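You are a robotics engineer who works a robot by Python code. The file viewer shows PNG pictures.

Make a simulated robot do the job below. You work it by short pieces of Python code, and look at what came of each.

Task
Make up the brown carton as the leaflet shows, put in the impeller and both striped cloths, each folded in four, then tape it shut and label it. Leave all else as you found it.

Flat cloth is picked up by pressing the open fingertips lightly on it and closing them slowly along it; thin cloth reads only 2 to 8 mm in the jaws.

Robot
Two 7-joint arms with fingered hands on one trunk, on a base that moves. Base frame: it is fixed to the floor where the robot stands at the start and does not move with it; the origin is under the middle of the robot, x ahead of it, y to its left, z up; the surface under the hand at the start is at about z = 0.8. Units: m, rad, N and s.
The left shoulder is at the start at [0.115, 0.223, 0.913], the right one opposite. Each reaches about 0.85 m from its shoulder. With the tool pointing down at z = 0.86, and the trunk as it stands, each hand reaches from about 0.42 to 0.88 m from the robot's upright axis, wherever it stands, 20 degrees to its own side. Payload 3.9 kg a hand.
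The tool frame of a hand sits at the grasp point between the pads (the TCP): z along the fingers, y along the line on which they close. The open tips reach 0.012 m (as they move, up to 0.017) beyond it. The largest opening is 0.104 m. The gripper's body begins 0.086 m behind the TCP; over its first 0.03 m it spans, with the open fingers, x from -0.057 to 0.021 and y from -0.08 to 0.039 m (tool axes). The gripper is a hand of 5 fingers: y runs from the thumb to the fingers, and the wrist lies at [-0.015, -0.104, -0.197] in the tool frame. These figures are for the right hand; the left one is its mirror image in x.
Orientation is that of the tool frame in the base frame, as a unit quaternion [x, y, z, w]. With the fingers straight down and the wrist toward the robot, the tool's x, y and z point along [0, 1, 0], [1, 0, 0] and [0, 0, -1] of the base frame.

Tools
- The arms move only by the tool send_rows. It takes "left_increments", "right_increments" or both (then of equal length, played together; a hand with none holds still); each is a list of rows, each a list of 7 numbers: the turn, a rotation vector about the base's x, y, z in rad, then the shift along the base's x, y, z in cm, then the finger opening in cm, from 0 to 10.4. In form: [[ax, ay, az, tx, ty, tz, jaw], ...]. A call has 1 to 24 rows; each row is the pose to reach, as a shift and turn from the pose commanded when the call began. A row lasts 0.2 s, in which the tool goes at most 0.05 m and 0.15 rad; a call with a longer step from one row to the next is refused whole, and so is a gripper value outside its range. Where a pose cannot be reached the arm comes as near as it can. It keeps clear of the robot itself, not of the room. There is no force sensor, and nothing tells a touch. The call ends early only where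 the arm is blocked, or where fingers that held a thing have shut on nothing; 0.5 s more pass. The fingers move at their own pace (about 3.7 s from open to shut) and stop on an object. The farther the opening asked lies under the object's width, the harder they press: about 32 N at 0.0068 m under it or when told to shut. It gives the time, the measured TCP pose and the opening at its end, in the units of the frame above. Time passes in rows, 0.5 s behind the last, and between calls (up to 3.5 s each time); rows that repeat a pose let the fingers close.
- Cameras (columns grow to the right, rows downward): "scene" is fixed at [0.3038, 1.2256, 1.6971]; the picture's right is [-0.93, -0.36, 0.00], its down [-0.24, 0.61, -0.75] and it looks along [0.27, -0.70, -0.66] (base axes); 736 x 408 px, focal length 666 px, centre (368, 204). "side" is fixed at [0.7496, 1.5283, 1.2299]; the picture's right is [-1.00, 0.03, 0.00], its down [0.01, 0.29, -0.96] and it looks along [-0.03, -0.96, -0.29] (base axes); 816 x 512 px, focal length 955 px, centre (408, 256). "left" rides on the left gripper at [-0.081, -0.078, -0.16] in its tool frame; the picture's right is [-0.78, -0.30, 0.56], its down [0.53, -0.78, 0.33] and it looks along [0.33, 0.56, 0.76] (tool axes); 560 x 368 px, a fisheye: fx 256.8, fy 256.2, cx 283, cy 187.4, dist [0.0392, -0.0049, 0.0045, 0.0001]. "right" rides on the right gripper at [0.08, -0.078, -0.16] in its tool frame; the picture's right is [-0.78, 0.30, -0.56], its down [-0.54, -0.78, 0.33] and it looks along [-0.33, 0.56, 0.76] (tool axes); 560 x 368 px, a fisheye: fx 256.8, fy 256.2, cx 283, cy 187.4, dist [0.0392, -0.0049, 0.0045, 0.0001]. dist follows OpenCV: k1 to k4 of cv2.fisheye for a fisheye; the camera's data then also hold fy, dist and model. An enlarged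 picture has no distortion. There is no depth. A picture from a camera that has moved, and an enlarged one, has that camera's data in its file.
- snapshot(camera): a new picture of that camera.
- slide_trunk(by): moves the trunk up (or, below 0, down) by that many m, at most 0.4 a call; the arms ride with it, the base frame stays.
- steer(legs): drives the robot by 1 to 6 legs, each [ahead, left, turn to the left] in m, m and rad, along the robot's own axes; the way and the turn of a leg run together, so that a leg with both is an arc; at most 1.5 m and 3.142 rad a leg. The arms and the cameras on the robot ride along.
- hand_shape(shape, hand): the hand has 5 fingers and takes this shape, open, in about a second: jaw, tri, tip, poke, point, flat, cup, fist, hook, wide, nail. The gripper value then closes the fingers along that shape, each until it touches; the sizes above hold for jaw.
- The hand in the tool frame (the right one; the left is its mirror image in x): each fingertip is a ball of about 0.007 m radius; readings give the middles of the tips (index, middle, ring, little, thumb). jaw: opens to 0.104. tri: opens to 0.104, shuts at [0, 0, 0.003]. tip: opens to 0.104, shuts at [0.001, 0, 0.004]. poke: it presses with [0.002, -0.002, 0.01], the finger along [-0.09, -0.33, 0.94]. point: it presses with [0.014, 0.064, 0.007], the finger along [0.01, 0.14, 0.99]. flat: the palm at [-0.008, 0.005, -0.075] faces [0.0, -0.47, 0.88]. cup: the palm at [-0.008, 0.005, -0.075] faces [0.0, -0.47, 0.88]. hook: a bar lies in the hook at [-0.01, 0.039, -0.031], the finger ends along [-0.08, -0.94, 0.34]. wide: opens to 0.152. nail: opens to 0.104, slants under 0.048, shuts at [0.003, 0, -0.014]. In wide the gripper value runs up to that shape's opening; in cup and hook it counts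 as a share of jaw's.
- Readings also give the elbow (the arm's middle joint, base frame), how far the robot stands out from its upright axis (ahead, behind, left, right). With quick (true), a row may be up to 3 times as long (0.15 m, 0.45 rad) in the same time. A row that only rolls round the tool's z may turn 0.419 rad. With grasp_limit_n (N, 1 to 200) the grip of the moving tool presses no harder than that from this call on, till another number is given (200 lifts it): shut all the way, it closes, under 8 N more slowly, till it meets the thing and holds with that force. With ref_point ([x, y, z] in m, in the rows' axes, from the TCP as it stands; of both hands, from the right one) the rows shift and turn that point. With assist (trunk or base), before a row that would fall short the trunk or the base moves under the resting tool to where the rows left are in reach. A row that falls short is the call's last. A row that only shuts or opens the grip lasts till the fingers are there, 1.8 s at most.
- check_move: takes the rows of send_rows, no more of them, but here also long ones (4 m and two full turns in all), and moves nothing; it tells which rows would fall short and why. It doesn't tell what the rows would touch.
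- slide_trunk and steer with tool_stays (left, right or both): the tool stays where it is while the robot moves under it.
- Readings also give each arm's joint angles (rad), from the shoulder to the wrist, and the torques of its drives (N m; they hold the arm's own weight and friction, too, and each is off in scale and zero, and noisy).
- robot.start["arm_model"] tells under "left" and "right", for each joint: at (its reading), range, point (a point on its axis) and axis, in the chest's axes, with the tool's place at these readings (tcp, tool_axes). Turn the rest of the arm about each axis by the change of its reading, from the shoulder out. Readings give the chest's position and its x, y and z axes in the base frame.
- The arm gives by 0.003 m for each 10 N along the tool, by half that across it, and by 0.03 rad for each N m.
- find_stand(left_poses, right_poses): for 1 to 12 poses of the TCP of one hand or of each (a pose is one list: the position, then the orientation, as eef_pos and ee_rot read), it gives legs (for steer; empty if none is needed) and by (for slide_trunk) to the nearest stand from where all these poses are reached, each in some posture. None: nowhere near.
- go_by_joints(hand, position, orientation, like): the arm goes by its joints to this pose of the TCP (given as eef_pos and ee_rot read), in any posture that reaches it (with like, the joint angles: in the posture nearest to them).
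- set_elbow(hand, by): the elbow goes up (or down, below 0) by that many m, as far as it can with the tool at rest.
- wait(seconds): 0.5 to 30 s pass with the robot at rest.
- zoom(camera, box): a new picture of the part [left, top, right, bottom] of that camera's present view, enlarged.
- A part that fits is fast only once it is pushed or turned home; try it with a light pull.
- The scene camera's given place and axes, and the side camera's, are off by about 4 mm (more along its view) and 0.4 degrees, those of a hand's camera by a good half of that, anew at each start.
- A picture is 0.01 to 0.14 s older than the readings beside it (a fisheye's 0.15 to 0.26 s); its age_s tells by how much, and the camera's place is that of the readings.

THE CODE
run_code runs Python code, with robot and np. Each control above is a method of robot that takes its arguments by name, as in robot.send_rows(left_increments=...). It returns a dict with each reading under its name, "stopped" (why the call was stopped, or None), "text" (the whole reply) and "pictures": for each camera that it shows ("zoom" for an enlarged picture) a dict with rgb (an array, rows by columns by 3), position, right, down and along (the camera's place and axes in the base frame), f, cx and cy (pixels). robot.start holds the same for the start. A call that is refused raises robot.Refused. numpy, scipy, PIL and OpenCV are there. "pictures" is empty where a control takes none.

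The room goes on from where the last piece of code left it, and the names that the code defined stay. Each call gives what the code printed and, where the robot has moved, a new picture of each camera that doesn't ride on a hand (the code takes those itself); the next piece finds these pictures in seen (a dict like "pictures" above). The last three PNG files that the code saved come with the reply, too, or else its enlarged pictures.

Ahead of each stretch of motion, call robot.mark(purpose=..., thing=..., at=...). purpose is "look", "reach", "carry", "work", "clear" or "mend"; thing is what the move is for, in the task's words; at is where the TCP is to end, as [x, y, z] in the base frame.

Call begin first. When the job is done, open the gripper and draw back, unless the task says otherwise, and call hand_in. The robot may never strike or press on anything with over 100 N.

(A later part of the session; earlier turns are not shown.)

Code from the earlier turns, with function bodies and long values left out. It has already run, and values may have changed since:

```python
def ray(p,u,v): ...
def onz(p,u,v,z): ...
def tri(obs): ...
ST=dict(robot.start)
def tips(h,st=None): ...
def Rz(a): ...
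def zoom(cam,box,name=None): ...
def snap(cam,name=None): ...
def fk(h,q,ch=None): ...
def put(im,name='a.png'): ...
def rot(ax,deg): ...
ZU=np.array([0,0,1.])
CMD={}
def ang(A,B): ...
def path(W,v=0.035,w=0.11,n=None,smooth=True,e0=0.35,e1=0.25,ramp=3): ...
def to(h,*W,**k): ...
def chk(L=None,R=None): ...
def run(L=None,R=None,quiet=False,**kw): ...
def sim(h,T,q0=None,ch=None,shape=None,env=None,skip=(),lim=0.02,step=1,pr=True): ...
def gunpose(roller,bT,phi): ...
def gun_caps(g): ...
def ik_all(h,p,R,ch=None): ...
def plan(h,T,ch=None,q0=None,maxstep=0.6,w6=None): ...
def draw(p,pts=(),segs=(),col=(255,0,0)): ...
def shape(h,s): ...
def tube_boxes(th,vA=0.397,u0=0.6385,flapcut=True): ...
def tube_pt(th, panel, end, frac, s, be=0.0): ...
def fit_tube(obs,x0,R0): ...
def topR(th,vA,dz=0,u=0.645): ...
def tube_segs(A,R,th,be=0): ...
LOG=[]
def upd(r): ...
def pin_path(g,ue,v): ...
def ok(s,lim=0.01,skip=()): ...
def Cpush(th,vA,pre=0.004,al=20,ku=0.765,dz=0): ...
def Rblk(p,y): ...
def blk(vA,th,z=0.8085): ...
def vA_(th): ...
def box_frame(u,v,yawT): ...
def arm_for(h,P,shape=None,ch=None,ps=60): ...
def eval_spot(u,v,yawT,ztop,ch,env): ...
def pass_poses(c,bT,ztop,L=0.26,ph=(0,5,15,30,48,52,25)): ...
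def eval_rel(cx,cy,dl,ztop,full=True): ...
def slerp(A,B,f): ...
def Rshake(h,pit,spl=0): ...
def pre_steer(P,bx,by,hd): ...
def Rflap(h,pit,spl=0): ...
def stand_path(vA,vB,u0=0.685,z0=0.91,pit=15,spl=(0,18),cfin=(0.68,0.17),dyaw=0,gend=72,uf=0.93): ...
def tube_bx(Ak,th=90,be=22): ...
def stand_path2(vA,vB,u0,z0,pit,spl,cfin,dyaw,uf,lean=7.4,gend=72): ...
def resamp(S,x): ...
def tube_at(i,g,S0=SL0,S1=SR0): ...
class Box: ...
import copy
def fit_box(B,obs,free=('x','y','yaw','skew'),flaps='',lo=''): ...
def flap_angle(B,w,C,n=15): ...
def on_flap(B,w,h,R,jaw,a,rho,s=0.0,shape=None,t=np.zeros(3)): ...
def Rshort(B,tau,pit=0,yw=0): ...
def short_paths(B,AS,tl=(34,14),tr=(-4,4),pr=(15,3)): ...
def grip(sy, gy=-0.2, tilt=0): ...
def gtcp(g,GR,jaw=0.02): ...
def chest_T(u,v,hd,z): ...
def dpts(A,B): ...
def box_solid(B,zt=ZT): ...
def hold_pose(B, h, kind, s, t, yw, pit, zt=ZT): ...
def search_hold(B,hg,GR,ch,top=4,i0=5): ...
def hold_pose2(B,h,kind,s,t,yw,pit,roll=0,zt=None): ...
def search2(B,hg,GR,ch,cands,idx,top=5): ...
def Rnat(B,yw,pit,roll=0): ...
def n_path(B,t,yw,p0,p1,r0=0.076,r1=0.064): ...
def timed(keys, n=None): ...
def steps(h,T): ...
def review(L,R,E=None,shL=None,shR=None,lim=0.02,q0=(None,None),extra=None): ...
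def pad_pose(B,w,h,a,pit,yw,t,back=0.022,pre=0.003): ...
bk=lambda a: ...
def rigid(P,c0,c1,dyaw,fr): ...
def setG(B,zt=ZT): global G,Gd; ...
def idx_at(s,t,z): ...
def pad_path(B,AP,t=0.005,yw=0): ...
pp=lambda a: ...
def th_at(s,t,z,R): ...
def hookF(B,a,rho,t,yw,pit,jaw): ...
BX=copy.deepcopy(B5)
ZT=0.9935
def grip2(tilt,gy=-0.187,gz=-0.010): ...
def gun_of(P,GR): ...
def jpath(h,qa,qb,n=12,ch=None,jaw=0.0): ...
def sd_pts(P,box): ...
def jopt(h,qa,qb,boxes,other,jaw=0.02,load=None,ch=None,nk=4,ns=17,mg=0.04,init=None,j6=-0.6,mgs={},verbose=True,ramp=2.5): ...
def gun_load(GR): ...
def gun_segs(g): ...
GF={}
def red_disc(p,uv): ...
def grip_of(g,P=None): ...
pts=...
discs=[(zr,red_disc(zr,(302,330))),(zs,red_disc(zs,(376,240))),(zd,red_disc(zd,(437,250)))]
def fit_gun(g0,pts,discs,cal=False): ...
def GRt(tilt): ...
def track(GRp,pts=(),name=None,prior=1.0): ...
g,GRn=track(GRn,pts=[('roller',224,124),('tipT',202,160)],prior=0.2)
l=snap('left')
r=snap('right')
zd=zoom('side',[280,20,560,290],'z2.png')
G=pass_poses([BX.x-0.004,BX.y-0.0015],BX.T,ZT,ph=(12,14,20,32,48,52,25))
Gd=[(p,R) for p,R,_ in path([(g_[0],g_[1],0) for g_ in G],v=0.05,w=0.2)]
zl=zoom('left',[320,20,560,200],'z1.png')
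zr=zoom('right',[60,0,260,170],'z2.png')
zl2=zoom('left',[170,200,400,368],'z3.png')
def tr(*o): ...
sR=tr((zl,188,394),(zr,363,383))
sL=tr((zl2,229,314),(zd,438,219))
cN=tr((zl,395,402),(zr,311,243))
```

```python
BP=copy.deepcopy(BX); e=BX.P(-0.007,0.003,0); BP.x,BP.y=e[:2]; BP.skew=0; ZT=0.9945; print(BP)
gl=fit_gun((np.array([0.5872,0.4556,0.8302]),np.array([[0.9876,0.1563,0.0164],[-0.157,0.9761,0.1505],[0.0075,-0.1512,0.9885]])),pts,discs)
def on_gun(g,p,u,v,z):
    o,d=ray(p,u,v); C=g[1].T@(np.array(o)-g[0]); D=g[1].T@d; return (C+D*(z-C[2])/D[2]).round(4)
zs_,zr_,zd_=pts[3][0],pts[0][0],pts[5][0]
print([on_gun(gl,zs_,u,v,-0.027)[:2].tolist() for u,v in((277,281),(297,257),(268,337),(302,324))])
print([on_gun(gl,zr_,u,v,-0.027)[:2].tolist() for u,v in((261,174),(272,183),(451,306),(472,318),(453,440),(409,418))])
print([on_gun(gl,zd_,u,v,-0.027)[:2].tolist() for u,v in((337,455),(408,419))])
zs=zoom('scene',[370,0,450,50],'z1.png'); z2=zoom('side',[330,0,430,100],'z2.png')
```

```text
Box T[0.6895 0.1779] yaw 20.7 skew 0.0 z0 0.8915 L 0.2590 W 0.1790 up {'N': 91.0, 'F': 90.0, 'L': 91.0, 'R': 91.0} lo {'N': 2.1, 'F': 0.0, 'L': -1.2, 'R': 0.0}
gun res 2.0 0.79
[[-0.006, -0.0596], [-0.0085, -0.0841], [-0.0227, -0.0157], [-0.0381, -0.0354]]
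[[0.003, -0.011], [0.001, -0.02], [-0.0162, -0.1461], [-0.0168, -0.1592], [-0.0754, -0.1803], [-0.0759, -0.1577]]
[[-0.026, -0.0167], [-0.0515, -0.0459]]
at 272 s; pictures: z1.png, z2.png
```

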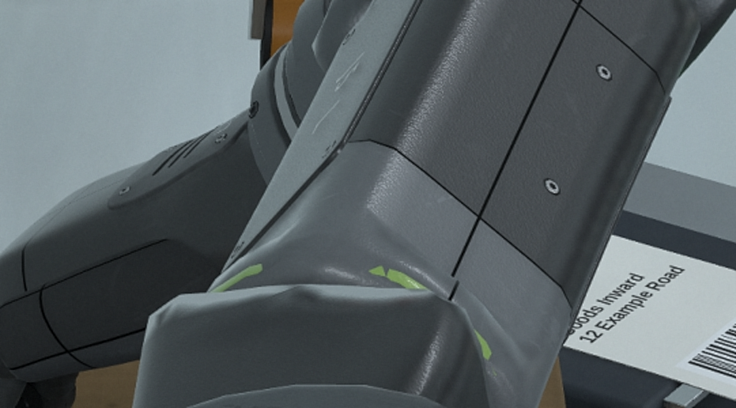

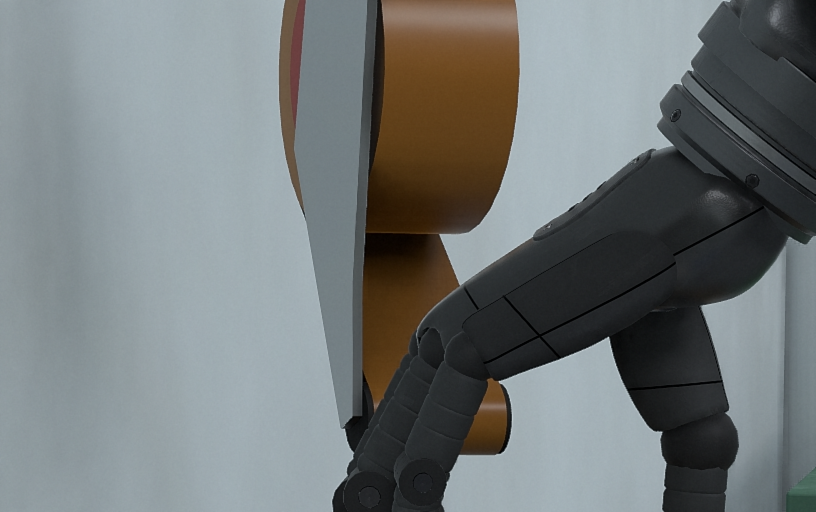

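```python
HL_=0.1303; RR=0.0127
def gp(s,t,z,phi,G_=None,B=None): B=B or BP; return gtcp(gunpose(B.P(s,t,z),B.T,phi),G_ or GRn,0.0)
GRw=GRn
W=[gp(-0.012,-0.178,0.975,9),gp(0,-0.160,0.9445,8),gp(0,-HL_-RR+0.010,0.9445,8)]
R=to('right',*W,v=0.018,e1=0.15); sl,sr,d=review(None,R,extra=[gun_caps(gun_of(P,GRn)) for P in R],lim=0.05)
t=chk(None,R); assert 'every row' in t
robot.mark(purpose='work',thing='tape on the carton bottom',at=[float(v) for v in R[-1][0]])
run(None,R); g,Gm=track(GRn,name='z1.png',prior=0.3); print(BP.inv(g[0]))
r=snap('right','a.png'); zl=zoom('left',[320,20,560,200],'z2.png')
```

```text
right n 11 ikerr 0.0002 margin 0.40 q [ 1.22  0.53 -0.54  0.98  1.71 -1.44 -2.48] {}
 arms (0.088, 'cam', 'mid1') row 10
 chest 0.308 steps None (np.float64(0.017), np.float64(0.012))
check 11 rows: every row is in reach
right fingertips at the last pose, as now bent (base frame): [[0.753, -0.091, 1.125], [0.759, -0.086, 1.141], [0.761, -0.083, 1.158], [0.755, -0.082, 1.177], [0.765, -0.117, 1.14]]
left p [0.707  0.0862 1.0046] err mm [-0.6 -1.2  7.9] deg [-0.2 -0.2 -0. ] w 0.0488 q [1.419, 0.12, -1.422, 1.377, 0.749, -1.534, 1.377]
right p [ 0.7561 -0.1027  1.1366] err mm [-0.5 -0.7  0.6] deg [-0.2 -0.   0. ] w 0.0096 q [1.388, 0.684, -1.03, 1.004, 2.115, -1.232, -2.552]
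disc res 0.12 grip pos [-0.0302 -0.1886  0.0038] rot xyz [24.3  0.   1.7]
[-0.0036 -0.1472  0.9458]
at 275 s; pictures: scene, side, z1.png, a.png, z2.png
```

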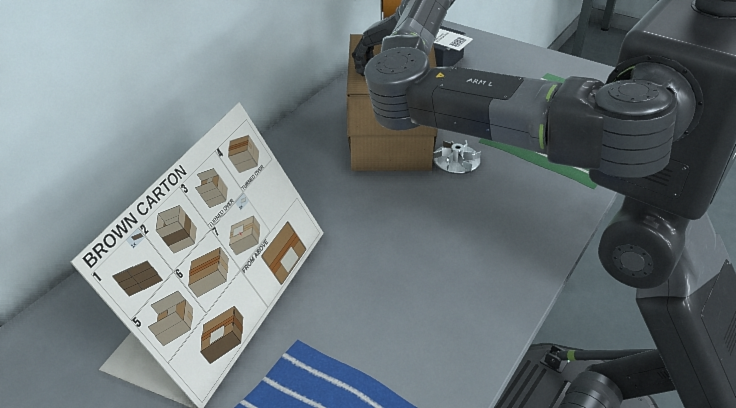

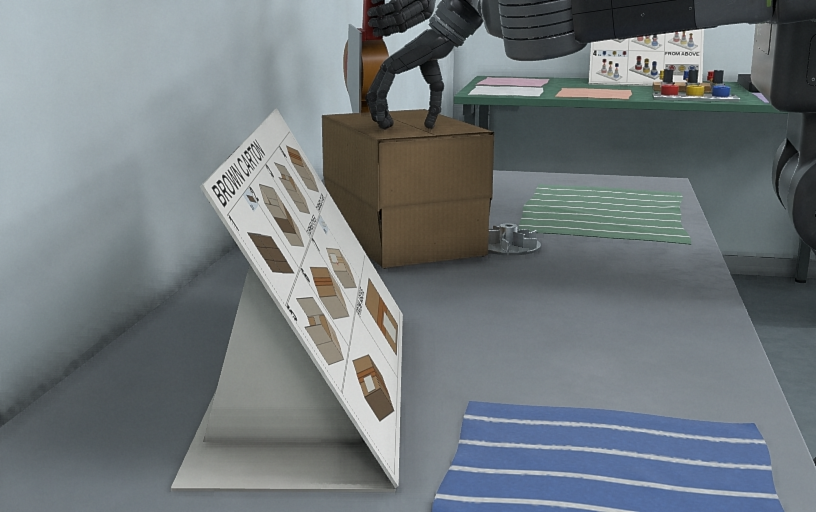

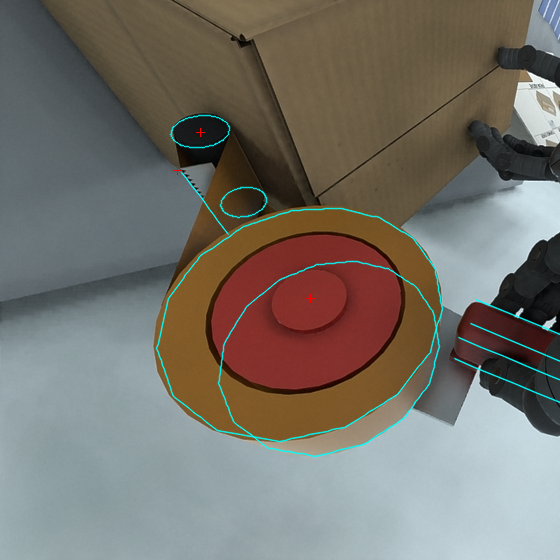

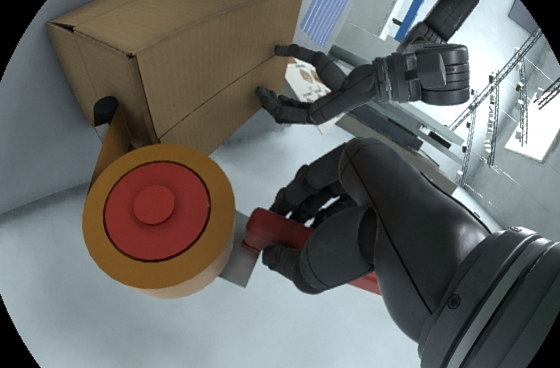

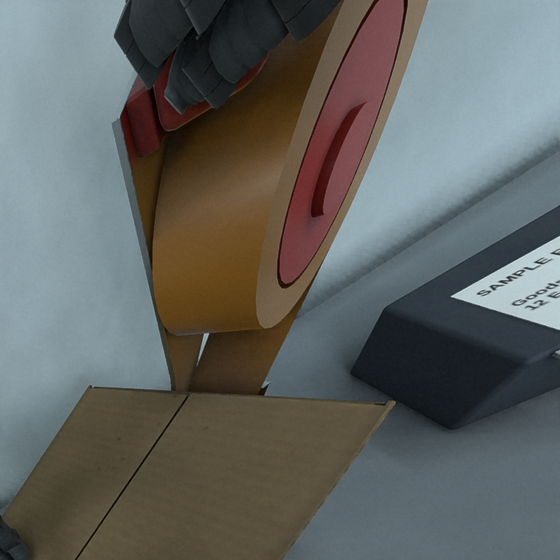

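```python
z1=zoom('right',[80,80,150,150],'z1.png'); print(ST['right_joint torques'],LOG[-2]['right_joint torques'])
```

```text
[19.71, 1.39, 7.65, 2.55, 1.68, 0.82, 0.05] [19.84, 0.4, 6.27, 2.31, 1.52, 1.06, -0.05]
at 275 s; pictures: z1.png
```

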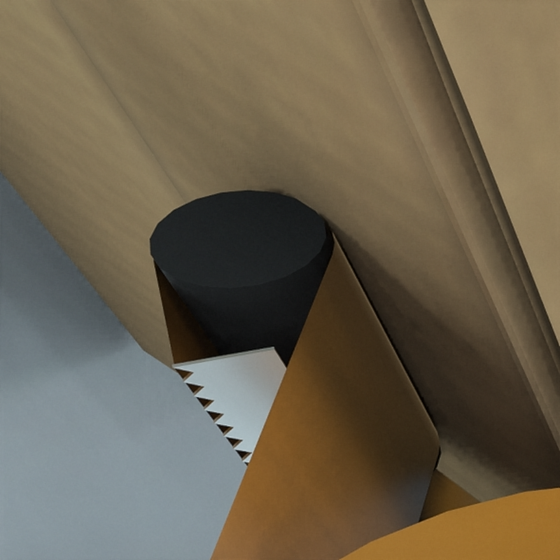

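```python
TW=-HL_-RR
R=[gp(0.002,TW+0.018,0.9435,5),gp(0.002,TW+0.026,0.9425,3),gp(0.002,TW+0.028,0.9425,2.5)]+[gp(0.002,TW+0.028,z,2.5) for z in(0.946,0.953,0.961,0.967)]
run(None,R); g,Gm=track(Gm,prior=0.3); print(BP.inv(g[0]),ST['right_fingertips'],ST['right_joint torques'])
z1=zoom('right',[60,70,170,180],'z1.png'); r=snap('right','a.png')
```

```text
left p [0.7071 0.0862 1.0046] err mm [-0.5 -1.2  7.9] deg [-0.2 -0.2 -0. ] w 0.0488 q [1.419, 0.12, -1.422, 1.377, 0.749, -1.536, 1.379]
right p [ 0.7582 -0.1025  1.1575] err mm [-0.4 -0.9  0.2] deg [-0.7 -0.1 -0.1] w 0.0096 q [1.417, 0.649, -0.993, 0.923, 2.15, -1.295, -2.515]
disc res 0.14 grip pos [-0.0302 -0.1874  0.0047] rot xyz [24.6  1.  -3.9]
[-0.0004 -0.1491  0.9679] [[0.0022, 0.011, 0.0032], [-0.0098, 0.0128, 0.0048], [-0.027, 0.0136, -0.0003], [-0.0438, 0.0126, -0.0122], [-0.0029, -0.0191, 0.0039]] [20.91, -0.62, 7.04, 3.19, 2.56, 0.43, 0.3]
at 277 s; pictures: scene, side, z1.png, a.png
```

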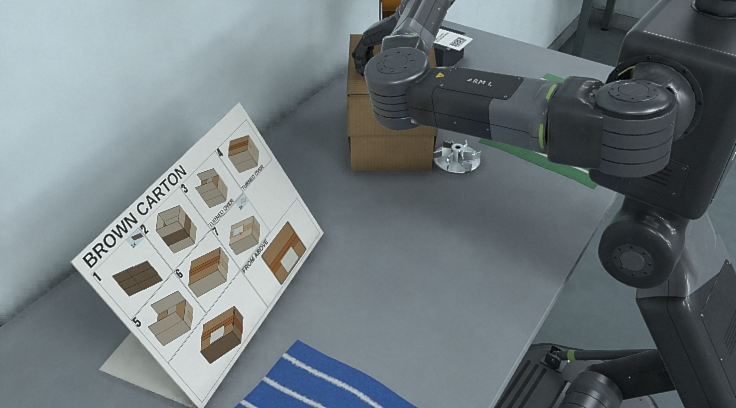

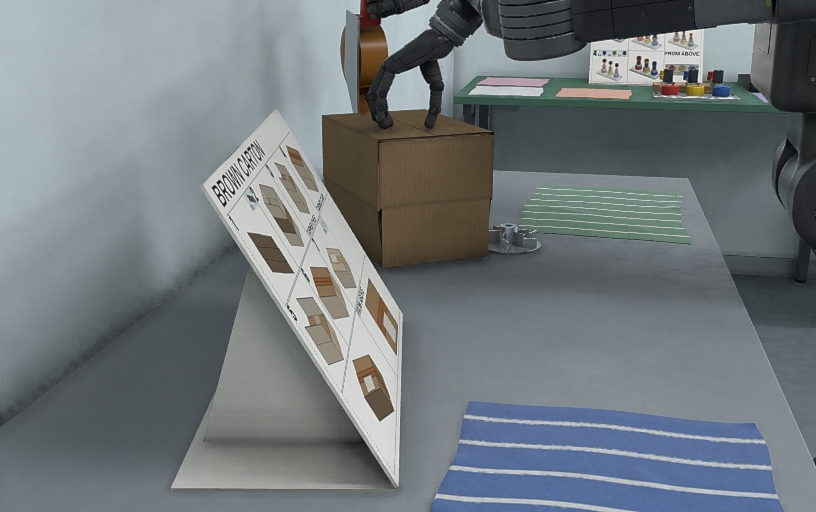

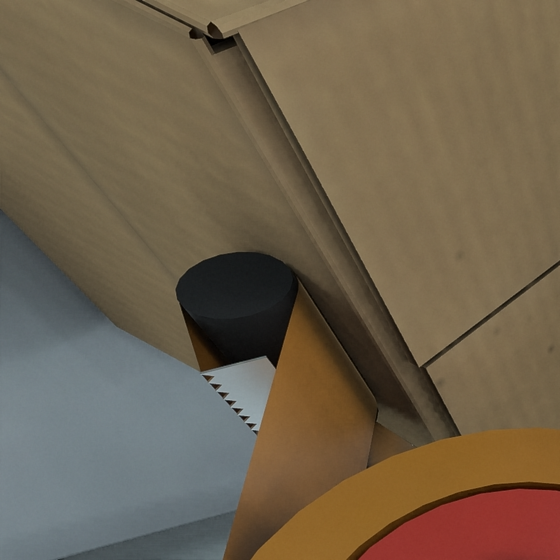

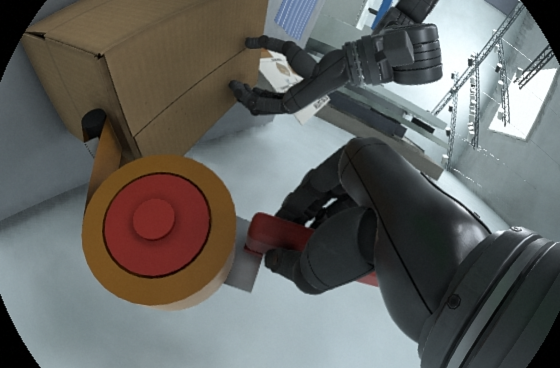

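```python
g,Gm2=track(Gm,prior=0.02,name='z2.png')
def rect(pts): return [(pts[i],pts[(i+1)%4]) for i in range(4)]
o,d=ray(z1,237,285); C=BP.inv(o); D=d@Rz(BP.yaw); X=C+D*(-0.0265-C[0])/D[0]; print('roller cap',X,BP.inv(g[0]+g[1]@GF['roller']))
for u,v in((208,52),(430,440)):
    o,d=ray(z1,u,v); C=BP.inv(o); D=d@Rz(BP.yaw); print('wall top',C+D*(0.9905-C[2])/D[2])
print('gun axes',g[1].T@Rz(BP.yaw))
put(draw(z1,segs=rect([BP.P(s,-HL_,z) for s,z in((-0.025,0.968),(0.025,0.968),(0.025,0.943),(-0.025,0.943))])),'z1.png')
```

```text
disc res 0.11 grip pos [-0.0302 -0.1877  0.0056] rot xyz [24.3  0.9 -3.9]
roller cap [-0.0265 -0.1459  0.9669] [-0.0268 -0.1496  0.9676]
wall top [-0.0862 -0.134   0.9905]
wall top [ 0.0309 -0.1349  0.9905]
gun axes [[-0.0135  0.9758 -0.2184]
 [-0.0193 -0.2187 -0.9756]
 [-0.9997 -0.009   0.0218]]
at 277 s; pictures: z2.png, z1.png
```

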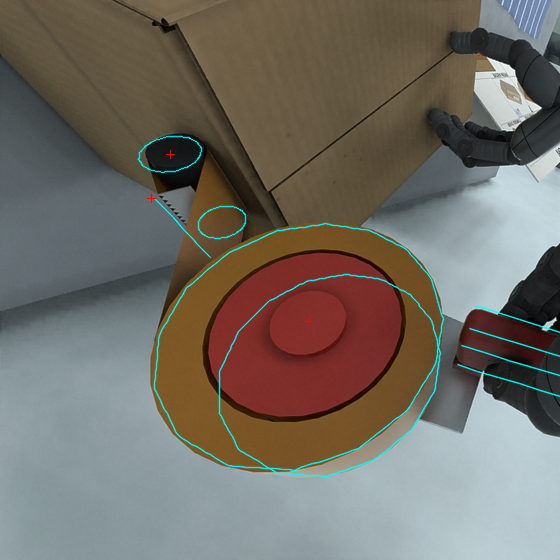

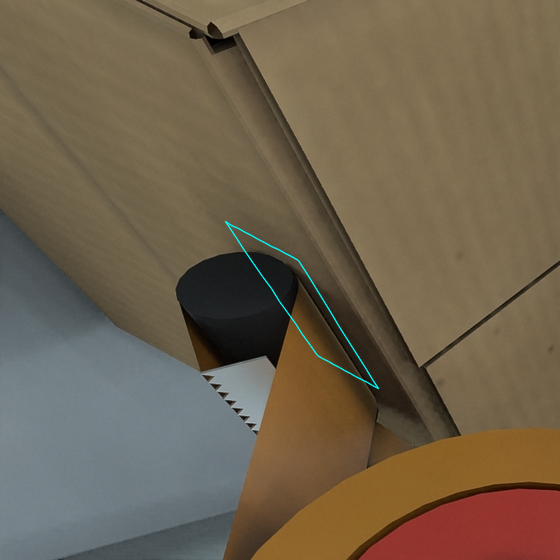

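```python
def lever(h,X,d,q=None):
    p,R,pts,axs=fk(h,q if q is not None else ST[h+'_joint angles']); return np.cross(axs,np.asarray(X)-pts)@d
lv=lever('right',g[0],BP.T); print('lever',lv.round(3))
for k in(-3,-2,-1): print(LOG[k]['time_s'],np.round(LOG[k]['right_joint torques'],2),np.round(LOG[k]['right_joint angles'],2))
d=np.array(LOG[-1]['right_joint torques'])-LOG[-3]['right_joint torques']; print((d/lv).round(1))
print([k for k in robot.start.keys()]); print(robot.start['text'][:1500])
```

```text
lever [-0.154 -0.564  0.002  0.285  0.312 -0.149  0.145]
272.2 [19.84  0.4   6.27  2.31  1.52  1.06 -0.05] [ 1.57  0.7  -0.99  0.8   2.14 -1.46 -2.62]
274.8 [19.71  1.39  7.65  2.55  1.68  0.82  0.05] [ 1.39  0.68 -1.03  1.    2.12 -1.23 -2.55]
276.8 [20.91 -0.62  7.04  3.19  2.56  0.43  0.3 ] [ 1.42  0.65 -0.99  0.92  2.15 -1.3  -2.52]
[ -6.9   1.8 438.4   3.1   3.3   4.2   2.4]
['stopped', 'text', 'time_s', 'left_eef_pos', 'left_ee_rot', 'left_width', 'left_shape', 'left_fingertips', 'left_joint angles', 'left_joint torques', 'left_elbow', 'right_eef_pos', 'right_ee_rot', 'right_width', 'right_shape', 'right_fingertips', 'right_joint angles', 'right_joint torques', 'right_elbow', 'trunk travel left (down, up)', 'robot x, y, heading', 'stands out', 'chest position', 'chest axes', 'pictures', 'arm_model']
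time_s: 0.0
left_eef_pos: [0.46, 0.2781, 0.9909]
left_ee_rot: [0.707, 0.707, -0.001, 0.0]
left_width: 0.1036
left_shape: jaw
left_fingertips: [[-0.0064, 0.0579, 0.0037], [0.0112, 0.059, 0.0044], [0.028, 0.0602, -0.0001], [0.0426, 0.0566, -0.019], [0.0008, -0.0582, 0.002]]
left_joint angles: [2.707, 1.134, -1.44, 2.011, 1.71, -1.756, 0.894]
left_joint torques: [8.52, -7.8, 5.59, -3.65, -0.57, 0.43, 0.04]
left_elbow: [0.227, 0.511, 1.022]
right_eef_pos: [0.4593, -0.1718, 0.9793]
right_ee_rot: [0.709, 0.705, 0.0, 0.0]
right_width: 0.1036
right_shape: jaw
right_fingertips: [[0.006, 0.0579, 0.0029], [-0.0105, 0.0595, 0.0037], [-0.0282, 0.0596, -0.0003], [-0.0435, 0.0564, -0.0193], [-0.0001, -0.059, 0.0017]]
right_joint angles: [2.656, 0.864, -1.403, 2.066, -1.44, 1.74, -1.92]
right_joint torques: [9.58, -2.89, 4.73, -3.69, -0.74, -0.24, 0.12]
right_elbow: [0.287, -0.459, 1.062]
trunk travel left (down, up): [-0.062, 0.329]
robot x, y, heading: [-0.0001, -0.0019, -0.002]
stands out: [0.54, 0.46, 0.58, 0.53]
chest position: [0.0803, 0.0004, 0.9266]
chest axes: [[0.9272, -0.0001, -0.3746], [0.0, 1.0, -0.0004], [0.3746, 0.0004, 0.9272]]
at 277 s; pictures: none, as the robot has not moved
```

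```python
TW=-0.134-RR
def gdef(s,t,z,phi,dz,B=None):
    # actual gun pose, with the gun sprung by dz degrees in the grip (about the pinch)
    G_=(GRw[0],Rz(-dz)@GRw[1]); return gp(s,t,z,phi,G_,B)
P=gdef(0.002,TW+0.003,0.967,12,9.5); print(BP.inv(P[0]),BP.inv(CMD['right'][0]),np.degrees(ang(P[1],CMD['right'][1])))
for ph in(5,0,-10,-20,-30,-45):
    P=gdef(0.002,TW+0.004,0.9445,ph,14); out=[]
    for v,hd,z in((0.302,-3.4,1.228),(0.302,-3.4,1.15),(0.2,-3.4,1.228),(0.2,-3.4,1.12),(0.1,-3.4,1.15)):
        s_=ik_all('right',P[0],P[1],chest_T(0.116,v,hd,z))
        if s_ is None: out.append(None); continue
        k=np.where((s_[0][:,5]<0)&(s_[0][:,6]<-1))[0]
        out.append(None if len(k)==0 else (round(float(s_[1][k].max()),2),int(s_[3][k[s_[1][k].argmax()]])))
    print(ph,out)
```

```text
[-0.0015 -0.1339  1.1583] [-0.0015 -0.1369  1.1573] 2.3200786732630066e-15
5 [(0.45, 36), (0.54, 54), (0.65, 36), (0.72, 54), (0.77, 59)]
0 [None, (0.36, 36), (0.6, 36), (0.65, 48), (0.76, 54)]
-10 [None, None, None, (0.33, 0), (0.68, 42)]
-20 [None, None, None, None, (0.25, 0)]
-30 [None, None, None, None, None]
-45 [None, None, None, None, None]
at 277 s; pictures: none, as the robot has not moved
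```

```python
cr=CMD['right']
R=[gdef(0.002,TW+0.002,0.967,11,5),gdef(0.002,TW-0.002,0.964,9,0),gdef(0.002,TW-0.005,0.954,7,0),gdef(0.002,TW-0.002,0.9445,5.5,0),gdef(0.002,TW+0.002,0.9435,5,5),gdef(0.002,TW+0.004,0.943,5,10),gdef(0.002,TW+0.005,0.943,5,14),gdef(0.002,TW+0.006,0.943,5,16)]
sim('right',R); t=chk(None,R); assert 'every row' in t
robot.mark(purpose='mend',thing='tape on the carton bottom',at=[float(v) for v in R[-1][0]])
run(None,R); g,Gm=track(Gm,prior=0.1); print(BP.inv(g[0]),ST['right_fingertips'],ST['right_joint torques'])
z1=zoom('right',[40,70,170,200],'z1.png'); r=snap('right','a.png')
```

```text
right n 8 ikerr 0.0000 margin 0.41 q [ 1.3   0.42 -0.37  0.57  1.76 -1.59 -2.53] {}
check 8 rows: every row is in reach
right fingertips at the last pose, as now bent (base frame): [[0.763, -0.107, 1.133], [0.768, -0.104, 1.143], [0.771, -0.104, 1.161], [0.769, -0.107, 1.181], [0.775, -0.135, 1.135]]
left p [0.7071 0.0861 1.0046] err mm [-0.5 -1.3  7.9] deg [-0.2 -0.2 -0. ] w 0.0488 q [1.419, 0.12, -1.422, 1.379, 0.749, -1.536, 1.379]
right p [ 0.7653 -0.1203  1.1349] err mm [ 0.5 -2.4  0.9] deg [-1.3 -0.3 -0.2] w 0.0096 q [1.391, 0.546, -0.904, 0.614, 2.241, -1.44, -2.581]
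disc res 0.10 grip pos [-0.0301 -0.1905  0.0047] rot xyz [ 23.5   1.2 -11.5]
[-0.0033 -0.1512  0.9421] [[0.0075, 0.0084, 0.0039], [-0.0107, 0.0113, 0.0045], [-0.0273, 0.0126, 0.0012], [-0.0424, 0.015, -0.0107], [-0.0031, -0.0209, 0.0039]] [21.18, -0.86, 5.07, 4.81, 3.0, -0.35, 0.66]
at 279 s; pictures: scene, side, z1.png, a.png
```

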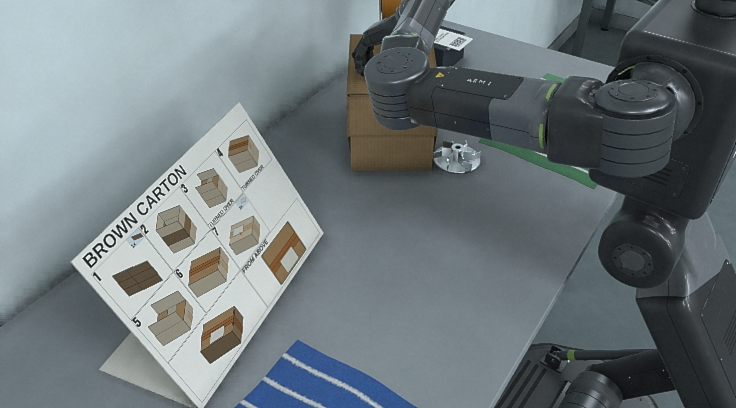

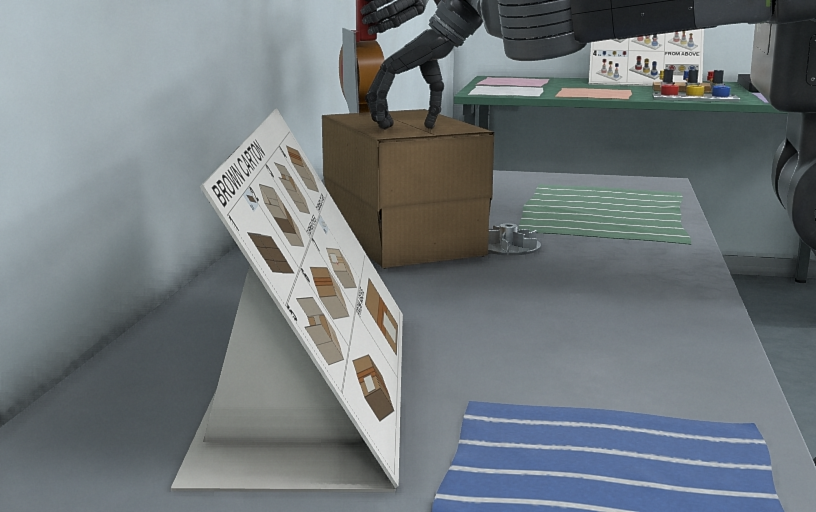

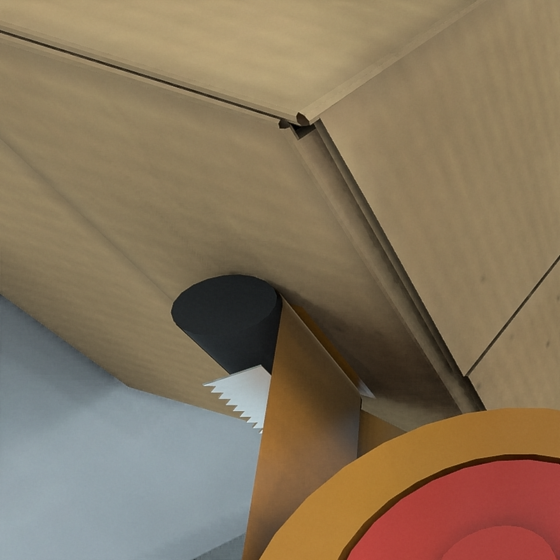

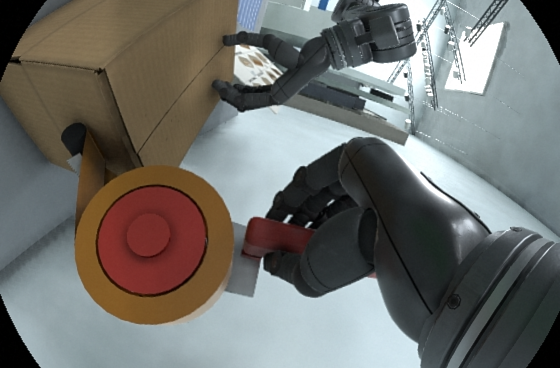

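```python
robot.mark(purpose='work',thing='tape on the carton bottom',at=[float(v) for v in gp(0,0.146,0.945,55)[0]])
R=[gdef(0.003,TW+0.006,z,ph,16) for z,ph in((0.946,5),(0.952,5.5),(0.960,6),(0.968,6.5),(0.976,7),(0.982,7.5),(0.985,8))]
sim('right',R)
run(None,R); g,Gm=track(Gm,prior=0.1); print(BP.inv(g[0]),ST['right_fingertips'],ST['right_joint torques'])
z1=zoom('right',[30,70,170,210],'z1.png'); r=snap('right','a.png')
```

```text
right n 7 ikerr 0.0002 margin 0.43 q [ 1.34  0.44 -0.41  0.7   1.77 -1.57 -2.42] {}
left p [0.7071 0.0862 1.0046] err mm [-0.5 -1.2  7.9] deg [-0.2 -0.2 -0. ] w 0.0492 q [1.419, 0.122, -1.422, 1.381, 0.749, -1.536, 1.379]
right p [ 0.7628 -0.1112  1.1768] err mm [ 0.6 -3.   0.3] deg [-1.2 -0.5 -0.1] w 0.0096 q [1.456, 0.581, -0.948, 0.721, 2.236, -1.405, -2.499]
disc res 0.10 grip pos [-0.0301 -0.1914  0.0042] rot xyz [ 24.4   0.8 -11.3]
[ 0.0004 -0.1514  0.9831] [[0.0075, 0.0084, 0.0039], [-0.0121, 0.0128, 0.0046], [-0.0268, 0.0131, -0.001], [-0.0422, 0.0147, -0.0112], [-0.001, -0.0225, 0.0021]] [20.95, -1.42, 6.28, 4.27, 3.27, -0.11, 0.71]
at 281 s; pictures: scene, side, z1.png, a.png
```

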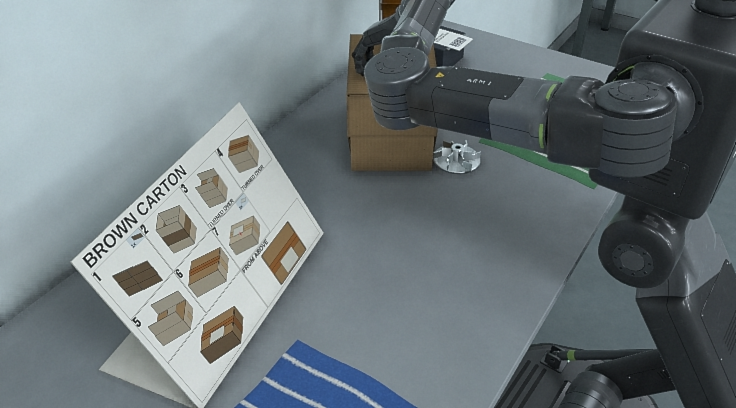

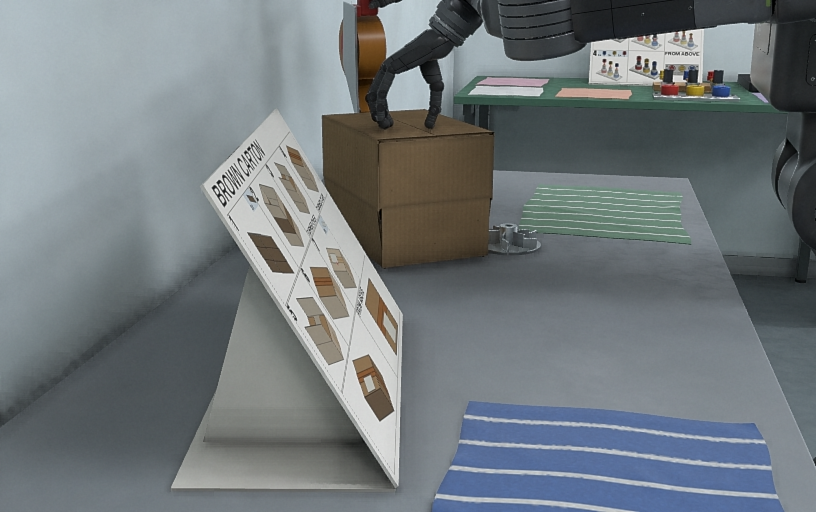

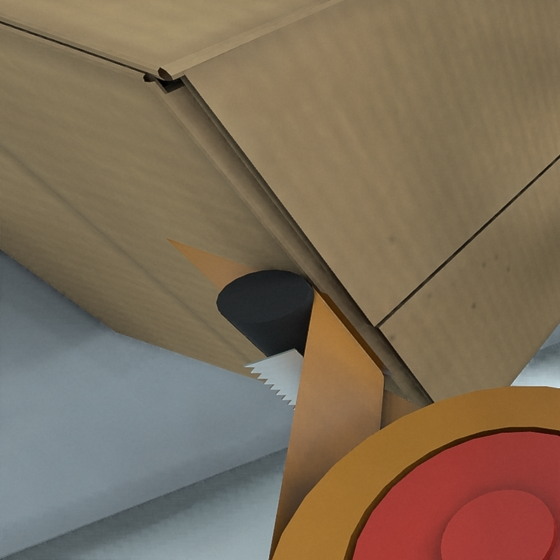

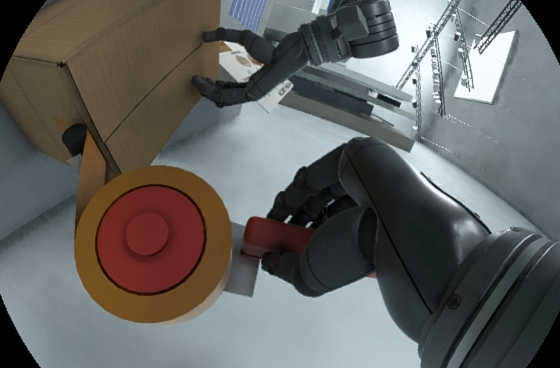

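```python
def on_wall(p,u,v,t,B=None):
    B=B or BP; o,d=ray(p,u,v); C=B.inv(o); D=d@Rz(B.yaw); return (C+D*(t-C[1])/D[1]).round(4)
print('strip start',on_wall(z1,166,238,-0.134))
rows=[(TW+0.006,0.989,8,15.5),(TW+0.006,0.993,8.5,14),(-0.139,0.9965,9,12),(-0.136,0.9995,9.5,9),(-0.131,1.0015,10,7),(-0.125,1.0025,11,5),(-0.116,1.002,12,3.5),(-0.105,1.0015,13,3),(-0.093,1.001,14,3),(-0.081,1.001,15,3),(-0.072,1.001,16,3),(-0.068,1.001,16,3)]
R=[gdef(0.002,*x) for x in rows]; sl,sr,d=review(None,R,extra=[gun_caps(gun_of(P,GRw)) for P in R]); assert d>0.03
run(None,R); g,Gm=track(Gm,prior=0.1); print(BP.inv(g[0]),ST['right_fingertips'],ST['right_joint torques'])
z1=zoom('right',[30,60,200,230],'z1.png'); r=snap('right'); l=snap('left'); put(np.hstack([l['rgb'],r['rgb']]),'a.png')
```

```text
strip start [-0.0205 -0.134   0.9311]
right n 12 ikerr 0.0000 margin 0.48 q [ 1.26  0.6  -0.69  1.4   1.7  -1.3  -2.14] {}
 arms (0.019, 'cam', 'palm1') row 11
 chest 0.308 steps None (np.float64(0.015), np.float64(0.061))
Traceback (most recent call last):
  File "code172", line 5, in <module>
    R=[gdef(0.002,*x) for x in rows]; sl,sr,d=review(None,R,extra=[gun_caps(gun_of(P,GRw)) for P in R]); assert d>0.03
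                                                                                                                ^^^^^^
AssertionError
at 281 s; pictures: none, as the robot has not moved
```

```python
rows=[(TW+0.006,0.989,8,15.5),(TW+0.006,0.993,8.5,14),(-0.139,0.9965,9,12),(-0.136,0.9995,9.5,9),(-0.131,1.0015,10,7),(-0.125,1.0025,10,5),(-0.116,1.002,10.5,3.5),(-0.105,1.0015,11,3),(-0.093,1.001,11,3),(-0.083,1.001,11,3),(-0.077,1.001,11,3),(-0.075,1.001,11,3)]
R=[gdef(0.002,*x) for x in rows]; sl,sr,d=review(None,R,extra=[gun_caps(gun_of(P,GRw)) for P in R]); assert d>0.03
run(None,R); g,Gm=track(Gm,prior=0.1); print(BP.inv(g[0]),ST['right_fingertips'],ST['right_joint torques'])
z1=zoom('right',[30,60,200,230],'z1.png'); r=snap('right'); l=snap('left'); put(np.hstack([l['rgb'],r['rgb']]),'a.png')
```

```text
right n 12 ikerr 0.0001 margin 0.48 q [ 1.25  0.57 -0.62  1.28  1.74 -1.36 -2.19] {}
 arms (0.04, 'cam', 'palm1') row 11
 chest 0.308 steps None (np.float64(0.013), np.float64(0.061))
left p [0.7069 0.0863 1.0046] err mm [-0.7 -1.1  7.9] deg [-0.3 -0.1 -0.2] w 0.0492 q [1.417, 0.119, -1.424, 1.372, 0.749, -1.531, 1.375]
right p [ 0.7329 -0.0374  1.1949] err mm [-1.5  0.3  2.5] deg [ 0.8  0.2 -0.1] w 0.0096 q [1.443, 0.723, -1.037, 1.281, 2.065, -1.141, -2.265]
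disc res 0.17 grip pos [-0.03   -0.1947  0.0023] rot xyz [ 19.  -15.8  22. ]
[ 0.0089 -0.0117  1.0064] [[0.0059, 0.0176, 0.0045], [-0.0113, 0.0107, 0.0036], [-0.0265, 0.0046, -0.0018], [-0.0426, 0.0063, -0.0127], [0.0096, -0.0144, 0.0021]] [16.01, 1.76, 5.84, 0.87, 0.4, 0.44, -0.05]
at 284 s; pictures: scene, side, z1.png, a.png
```

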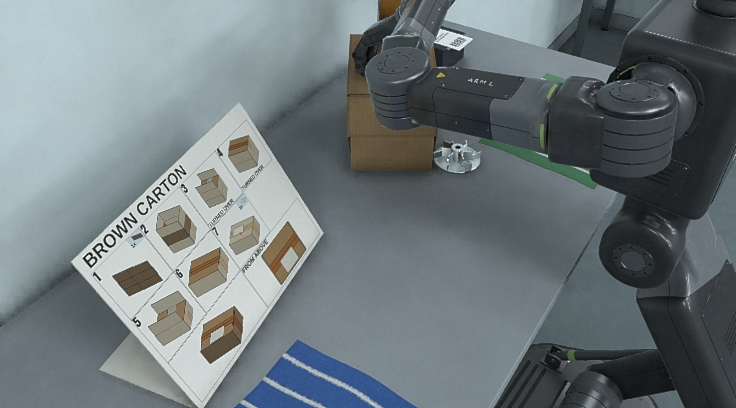

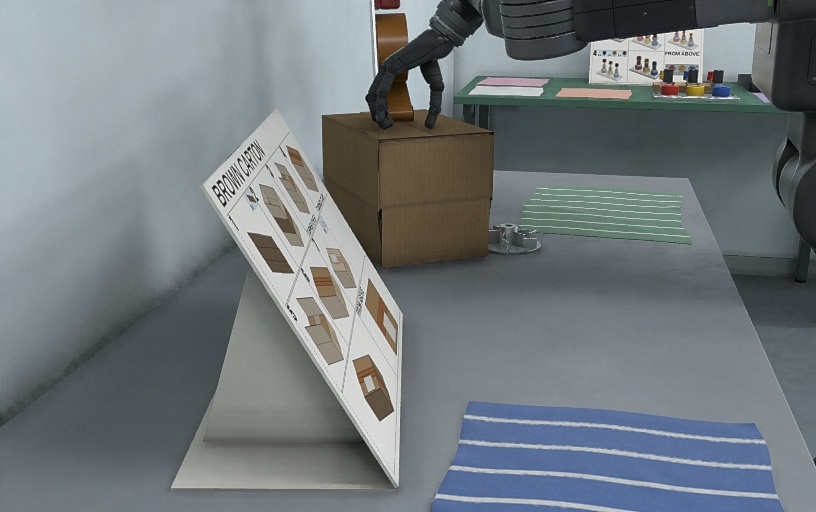

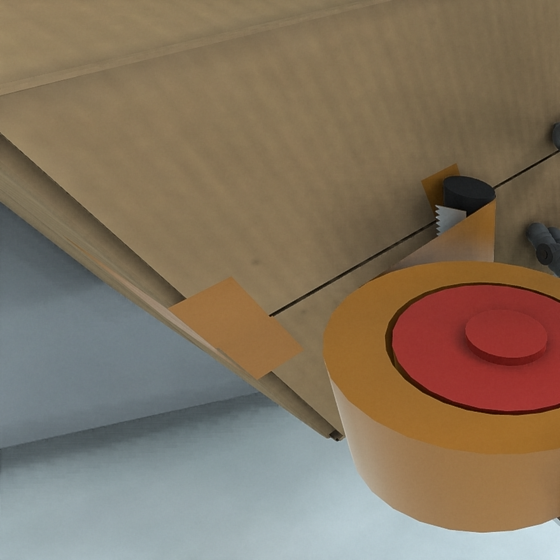

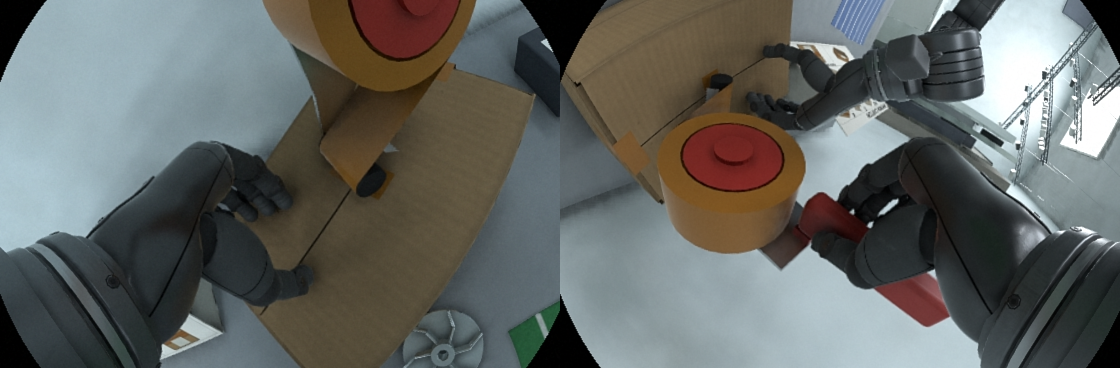

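```python
z1=zoom('right',[40,120,110,190],'z1.png'); z2=zoom('left',[300,110,420,230],'z2.png'); z3=zoom('side',[360,70,460,140],'z3.png')
print(ST['text'][:300])
print(BP.inv(tips('left')).round(3).tolist())
```

```text
time_s: 283.8
left_eef_pos: [0.7069, 0.0863, 1.0046]
left_ee_rot: [0.746, 0.666, -0.001, 0.003]
left_width: 0.0492
left_shape: jaw
left_fingertips: [[-0.0059, 0.0295, 0.0043], [0.0108, 0.033, 0.003], [0.0274, 0.0352, 0.0004], [0.0435, 0.0362, -0.0116], [0.0013, -0.0326, 0.0014]]
left_joint angles: [
[[0.04, 0.038, 1.0], [0.051, 0.052, 1.002], [0.06, 0.065, 1.004], [0.069, 0.079, 1.016], [-0.012, 0.073, 1.003]]
at 284 s; pictures: z1.png, z2.png, z3.png
```

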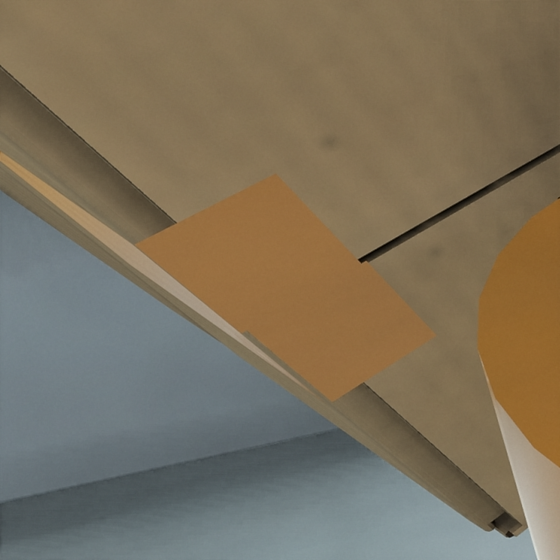

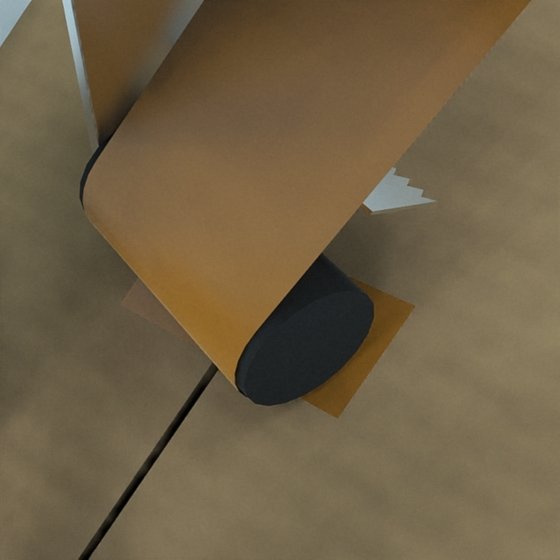

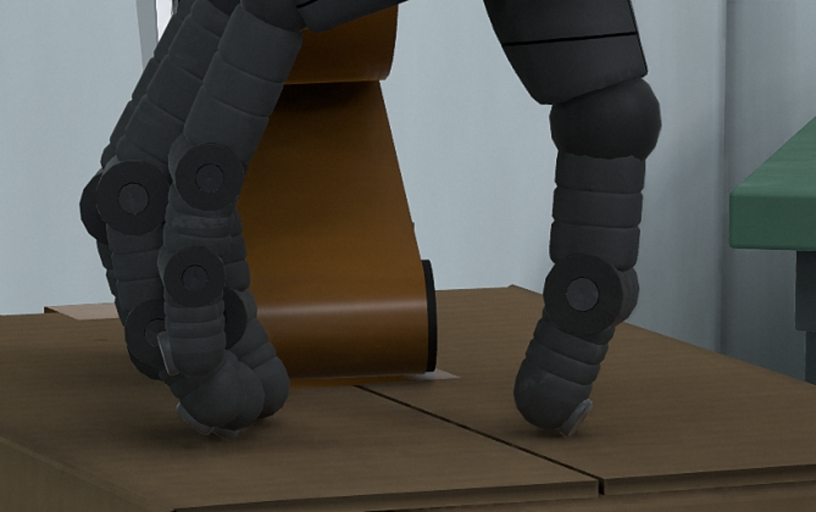

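```python
cr=CMD['right']
R=[(cr[0]+ZU*z,rot(BP.S,a)@cr[1],0.0) for z,a in((0.002,2),(0.005,6),(0.009,10),(0.014,12),(0.020,12),(0.026,12))]
print('roller nominal',[BP.inv(gun_of(P,GRw)[0]).round(3).tolist() for P in R[::2]])
sl,sr,d=review(None,R); assert d>0.025
robot.mark(purpose='mend',thing='tape gun',at=[float(v) for v in R[-1][0]])
run(None,R); g,Gm=track(Gm,prior=0.1,name='z2.png'); print(BP.inv(g[0]),ST['right_fingertips'],ST['right_joint torques'])
z1=zoom('left',[280,70,460,250],'z1.png'); r=snap('right'); l=snap('left'); put(np.hstack([l['rgb'],r['rgb']]),'a.png')
```

```text
roller nominal [[0.002, -0.058, 1.003], [0.002, -0.032, 1.013], [0.002, -0.025, 1.026]]
right n 6 ikerr 0.0000 margin 0.59 q [ 1.26  0.51 -0.51  1.16  1.8  -1.42 -2.13] {}
 arms (0.043, 'cam', 'palm1') row 0
 chest 0.309 steps None (np.float64(0.006), np.float64(0.07))
left p [0.707  0.0862 1.0046] err mm [-0.6 -1.2  7.9] deg [-0.2 -0.2 -0.2] w 0.0492 q [1.417, 0.119, -1.424, 1.374, 0.749, -1.532, 1.377]
right p [ 0.7335 -0.0377  1.2198] err mm [-0.9 -0.   1.4] deg [-0.1  0.2 -0. ] w 0.0096 q [1.443, 0.686, -0.967, 1.176, 2.178, -1.203, -2.213]
disc res 0.13 grip pos [-0.0301 -0.1909  0.0049] rot xyz [21.4 -4.7  6.1]
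[-0.0066 -0.0239  1.0317] [[0.0063, 0.0125, 0.0035], [-0.0103, 0.0122, 0.0035], [-0.0276, 0.0088, -0.0006], [-0.0439, 0.0084, -0.0125], [0.0021, -0.0182, 0.0029]] [20.05, 1.48, 7.61, 1.79, 1.25, 1.29, -0.01]
at 285 s; pictures: scene, side, z2.png, z1.png, a.png
```

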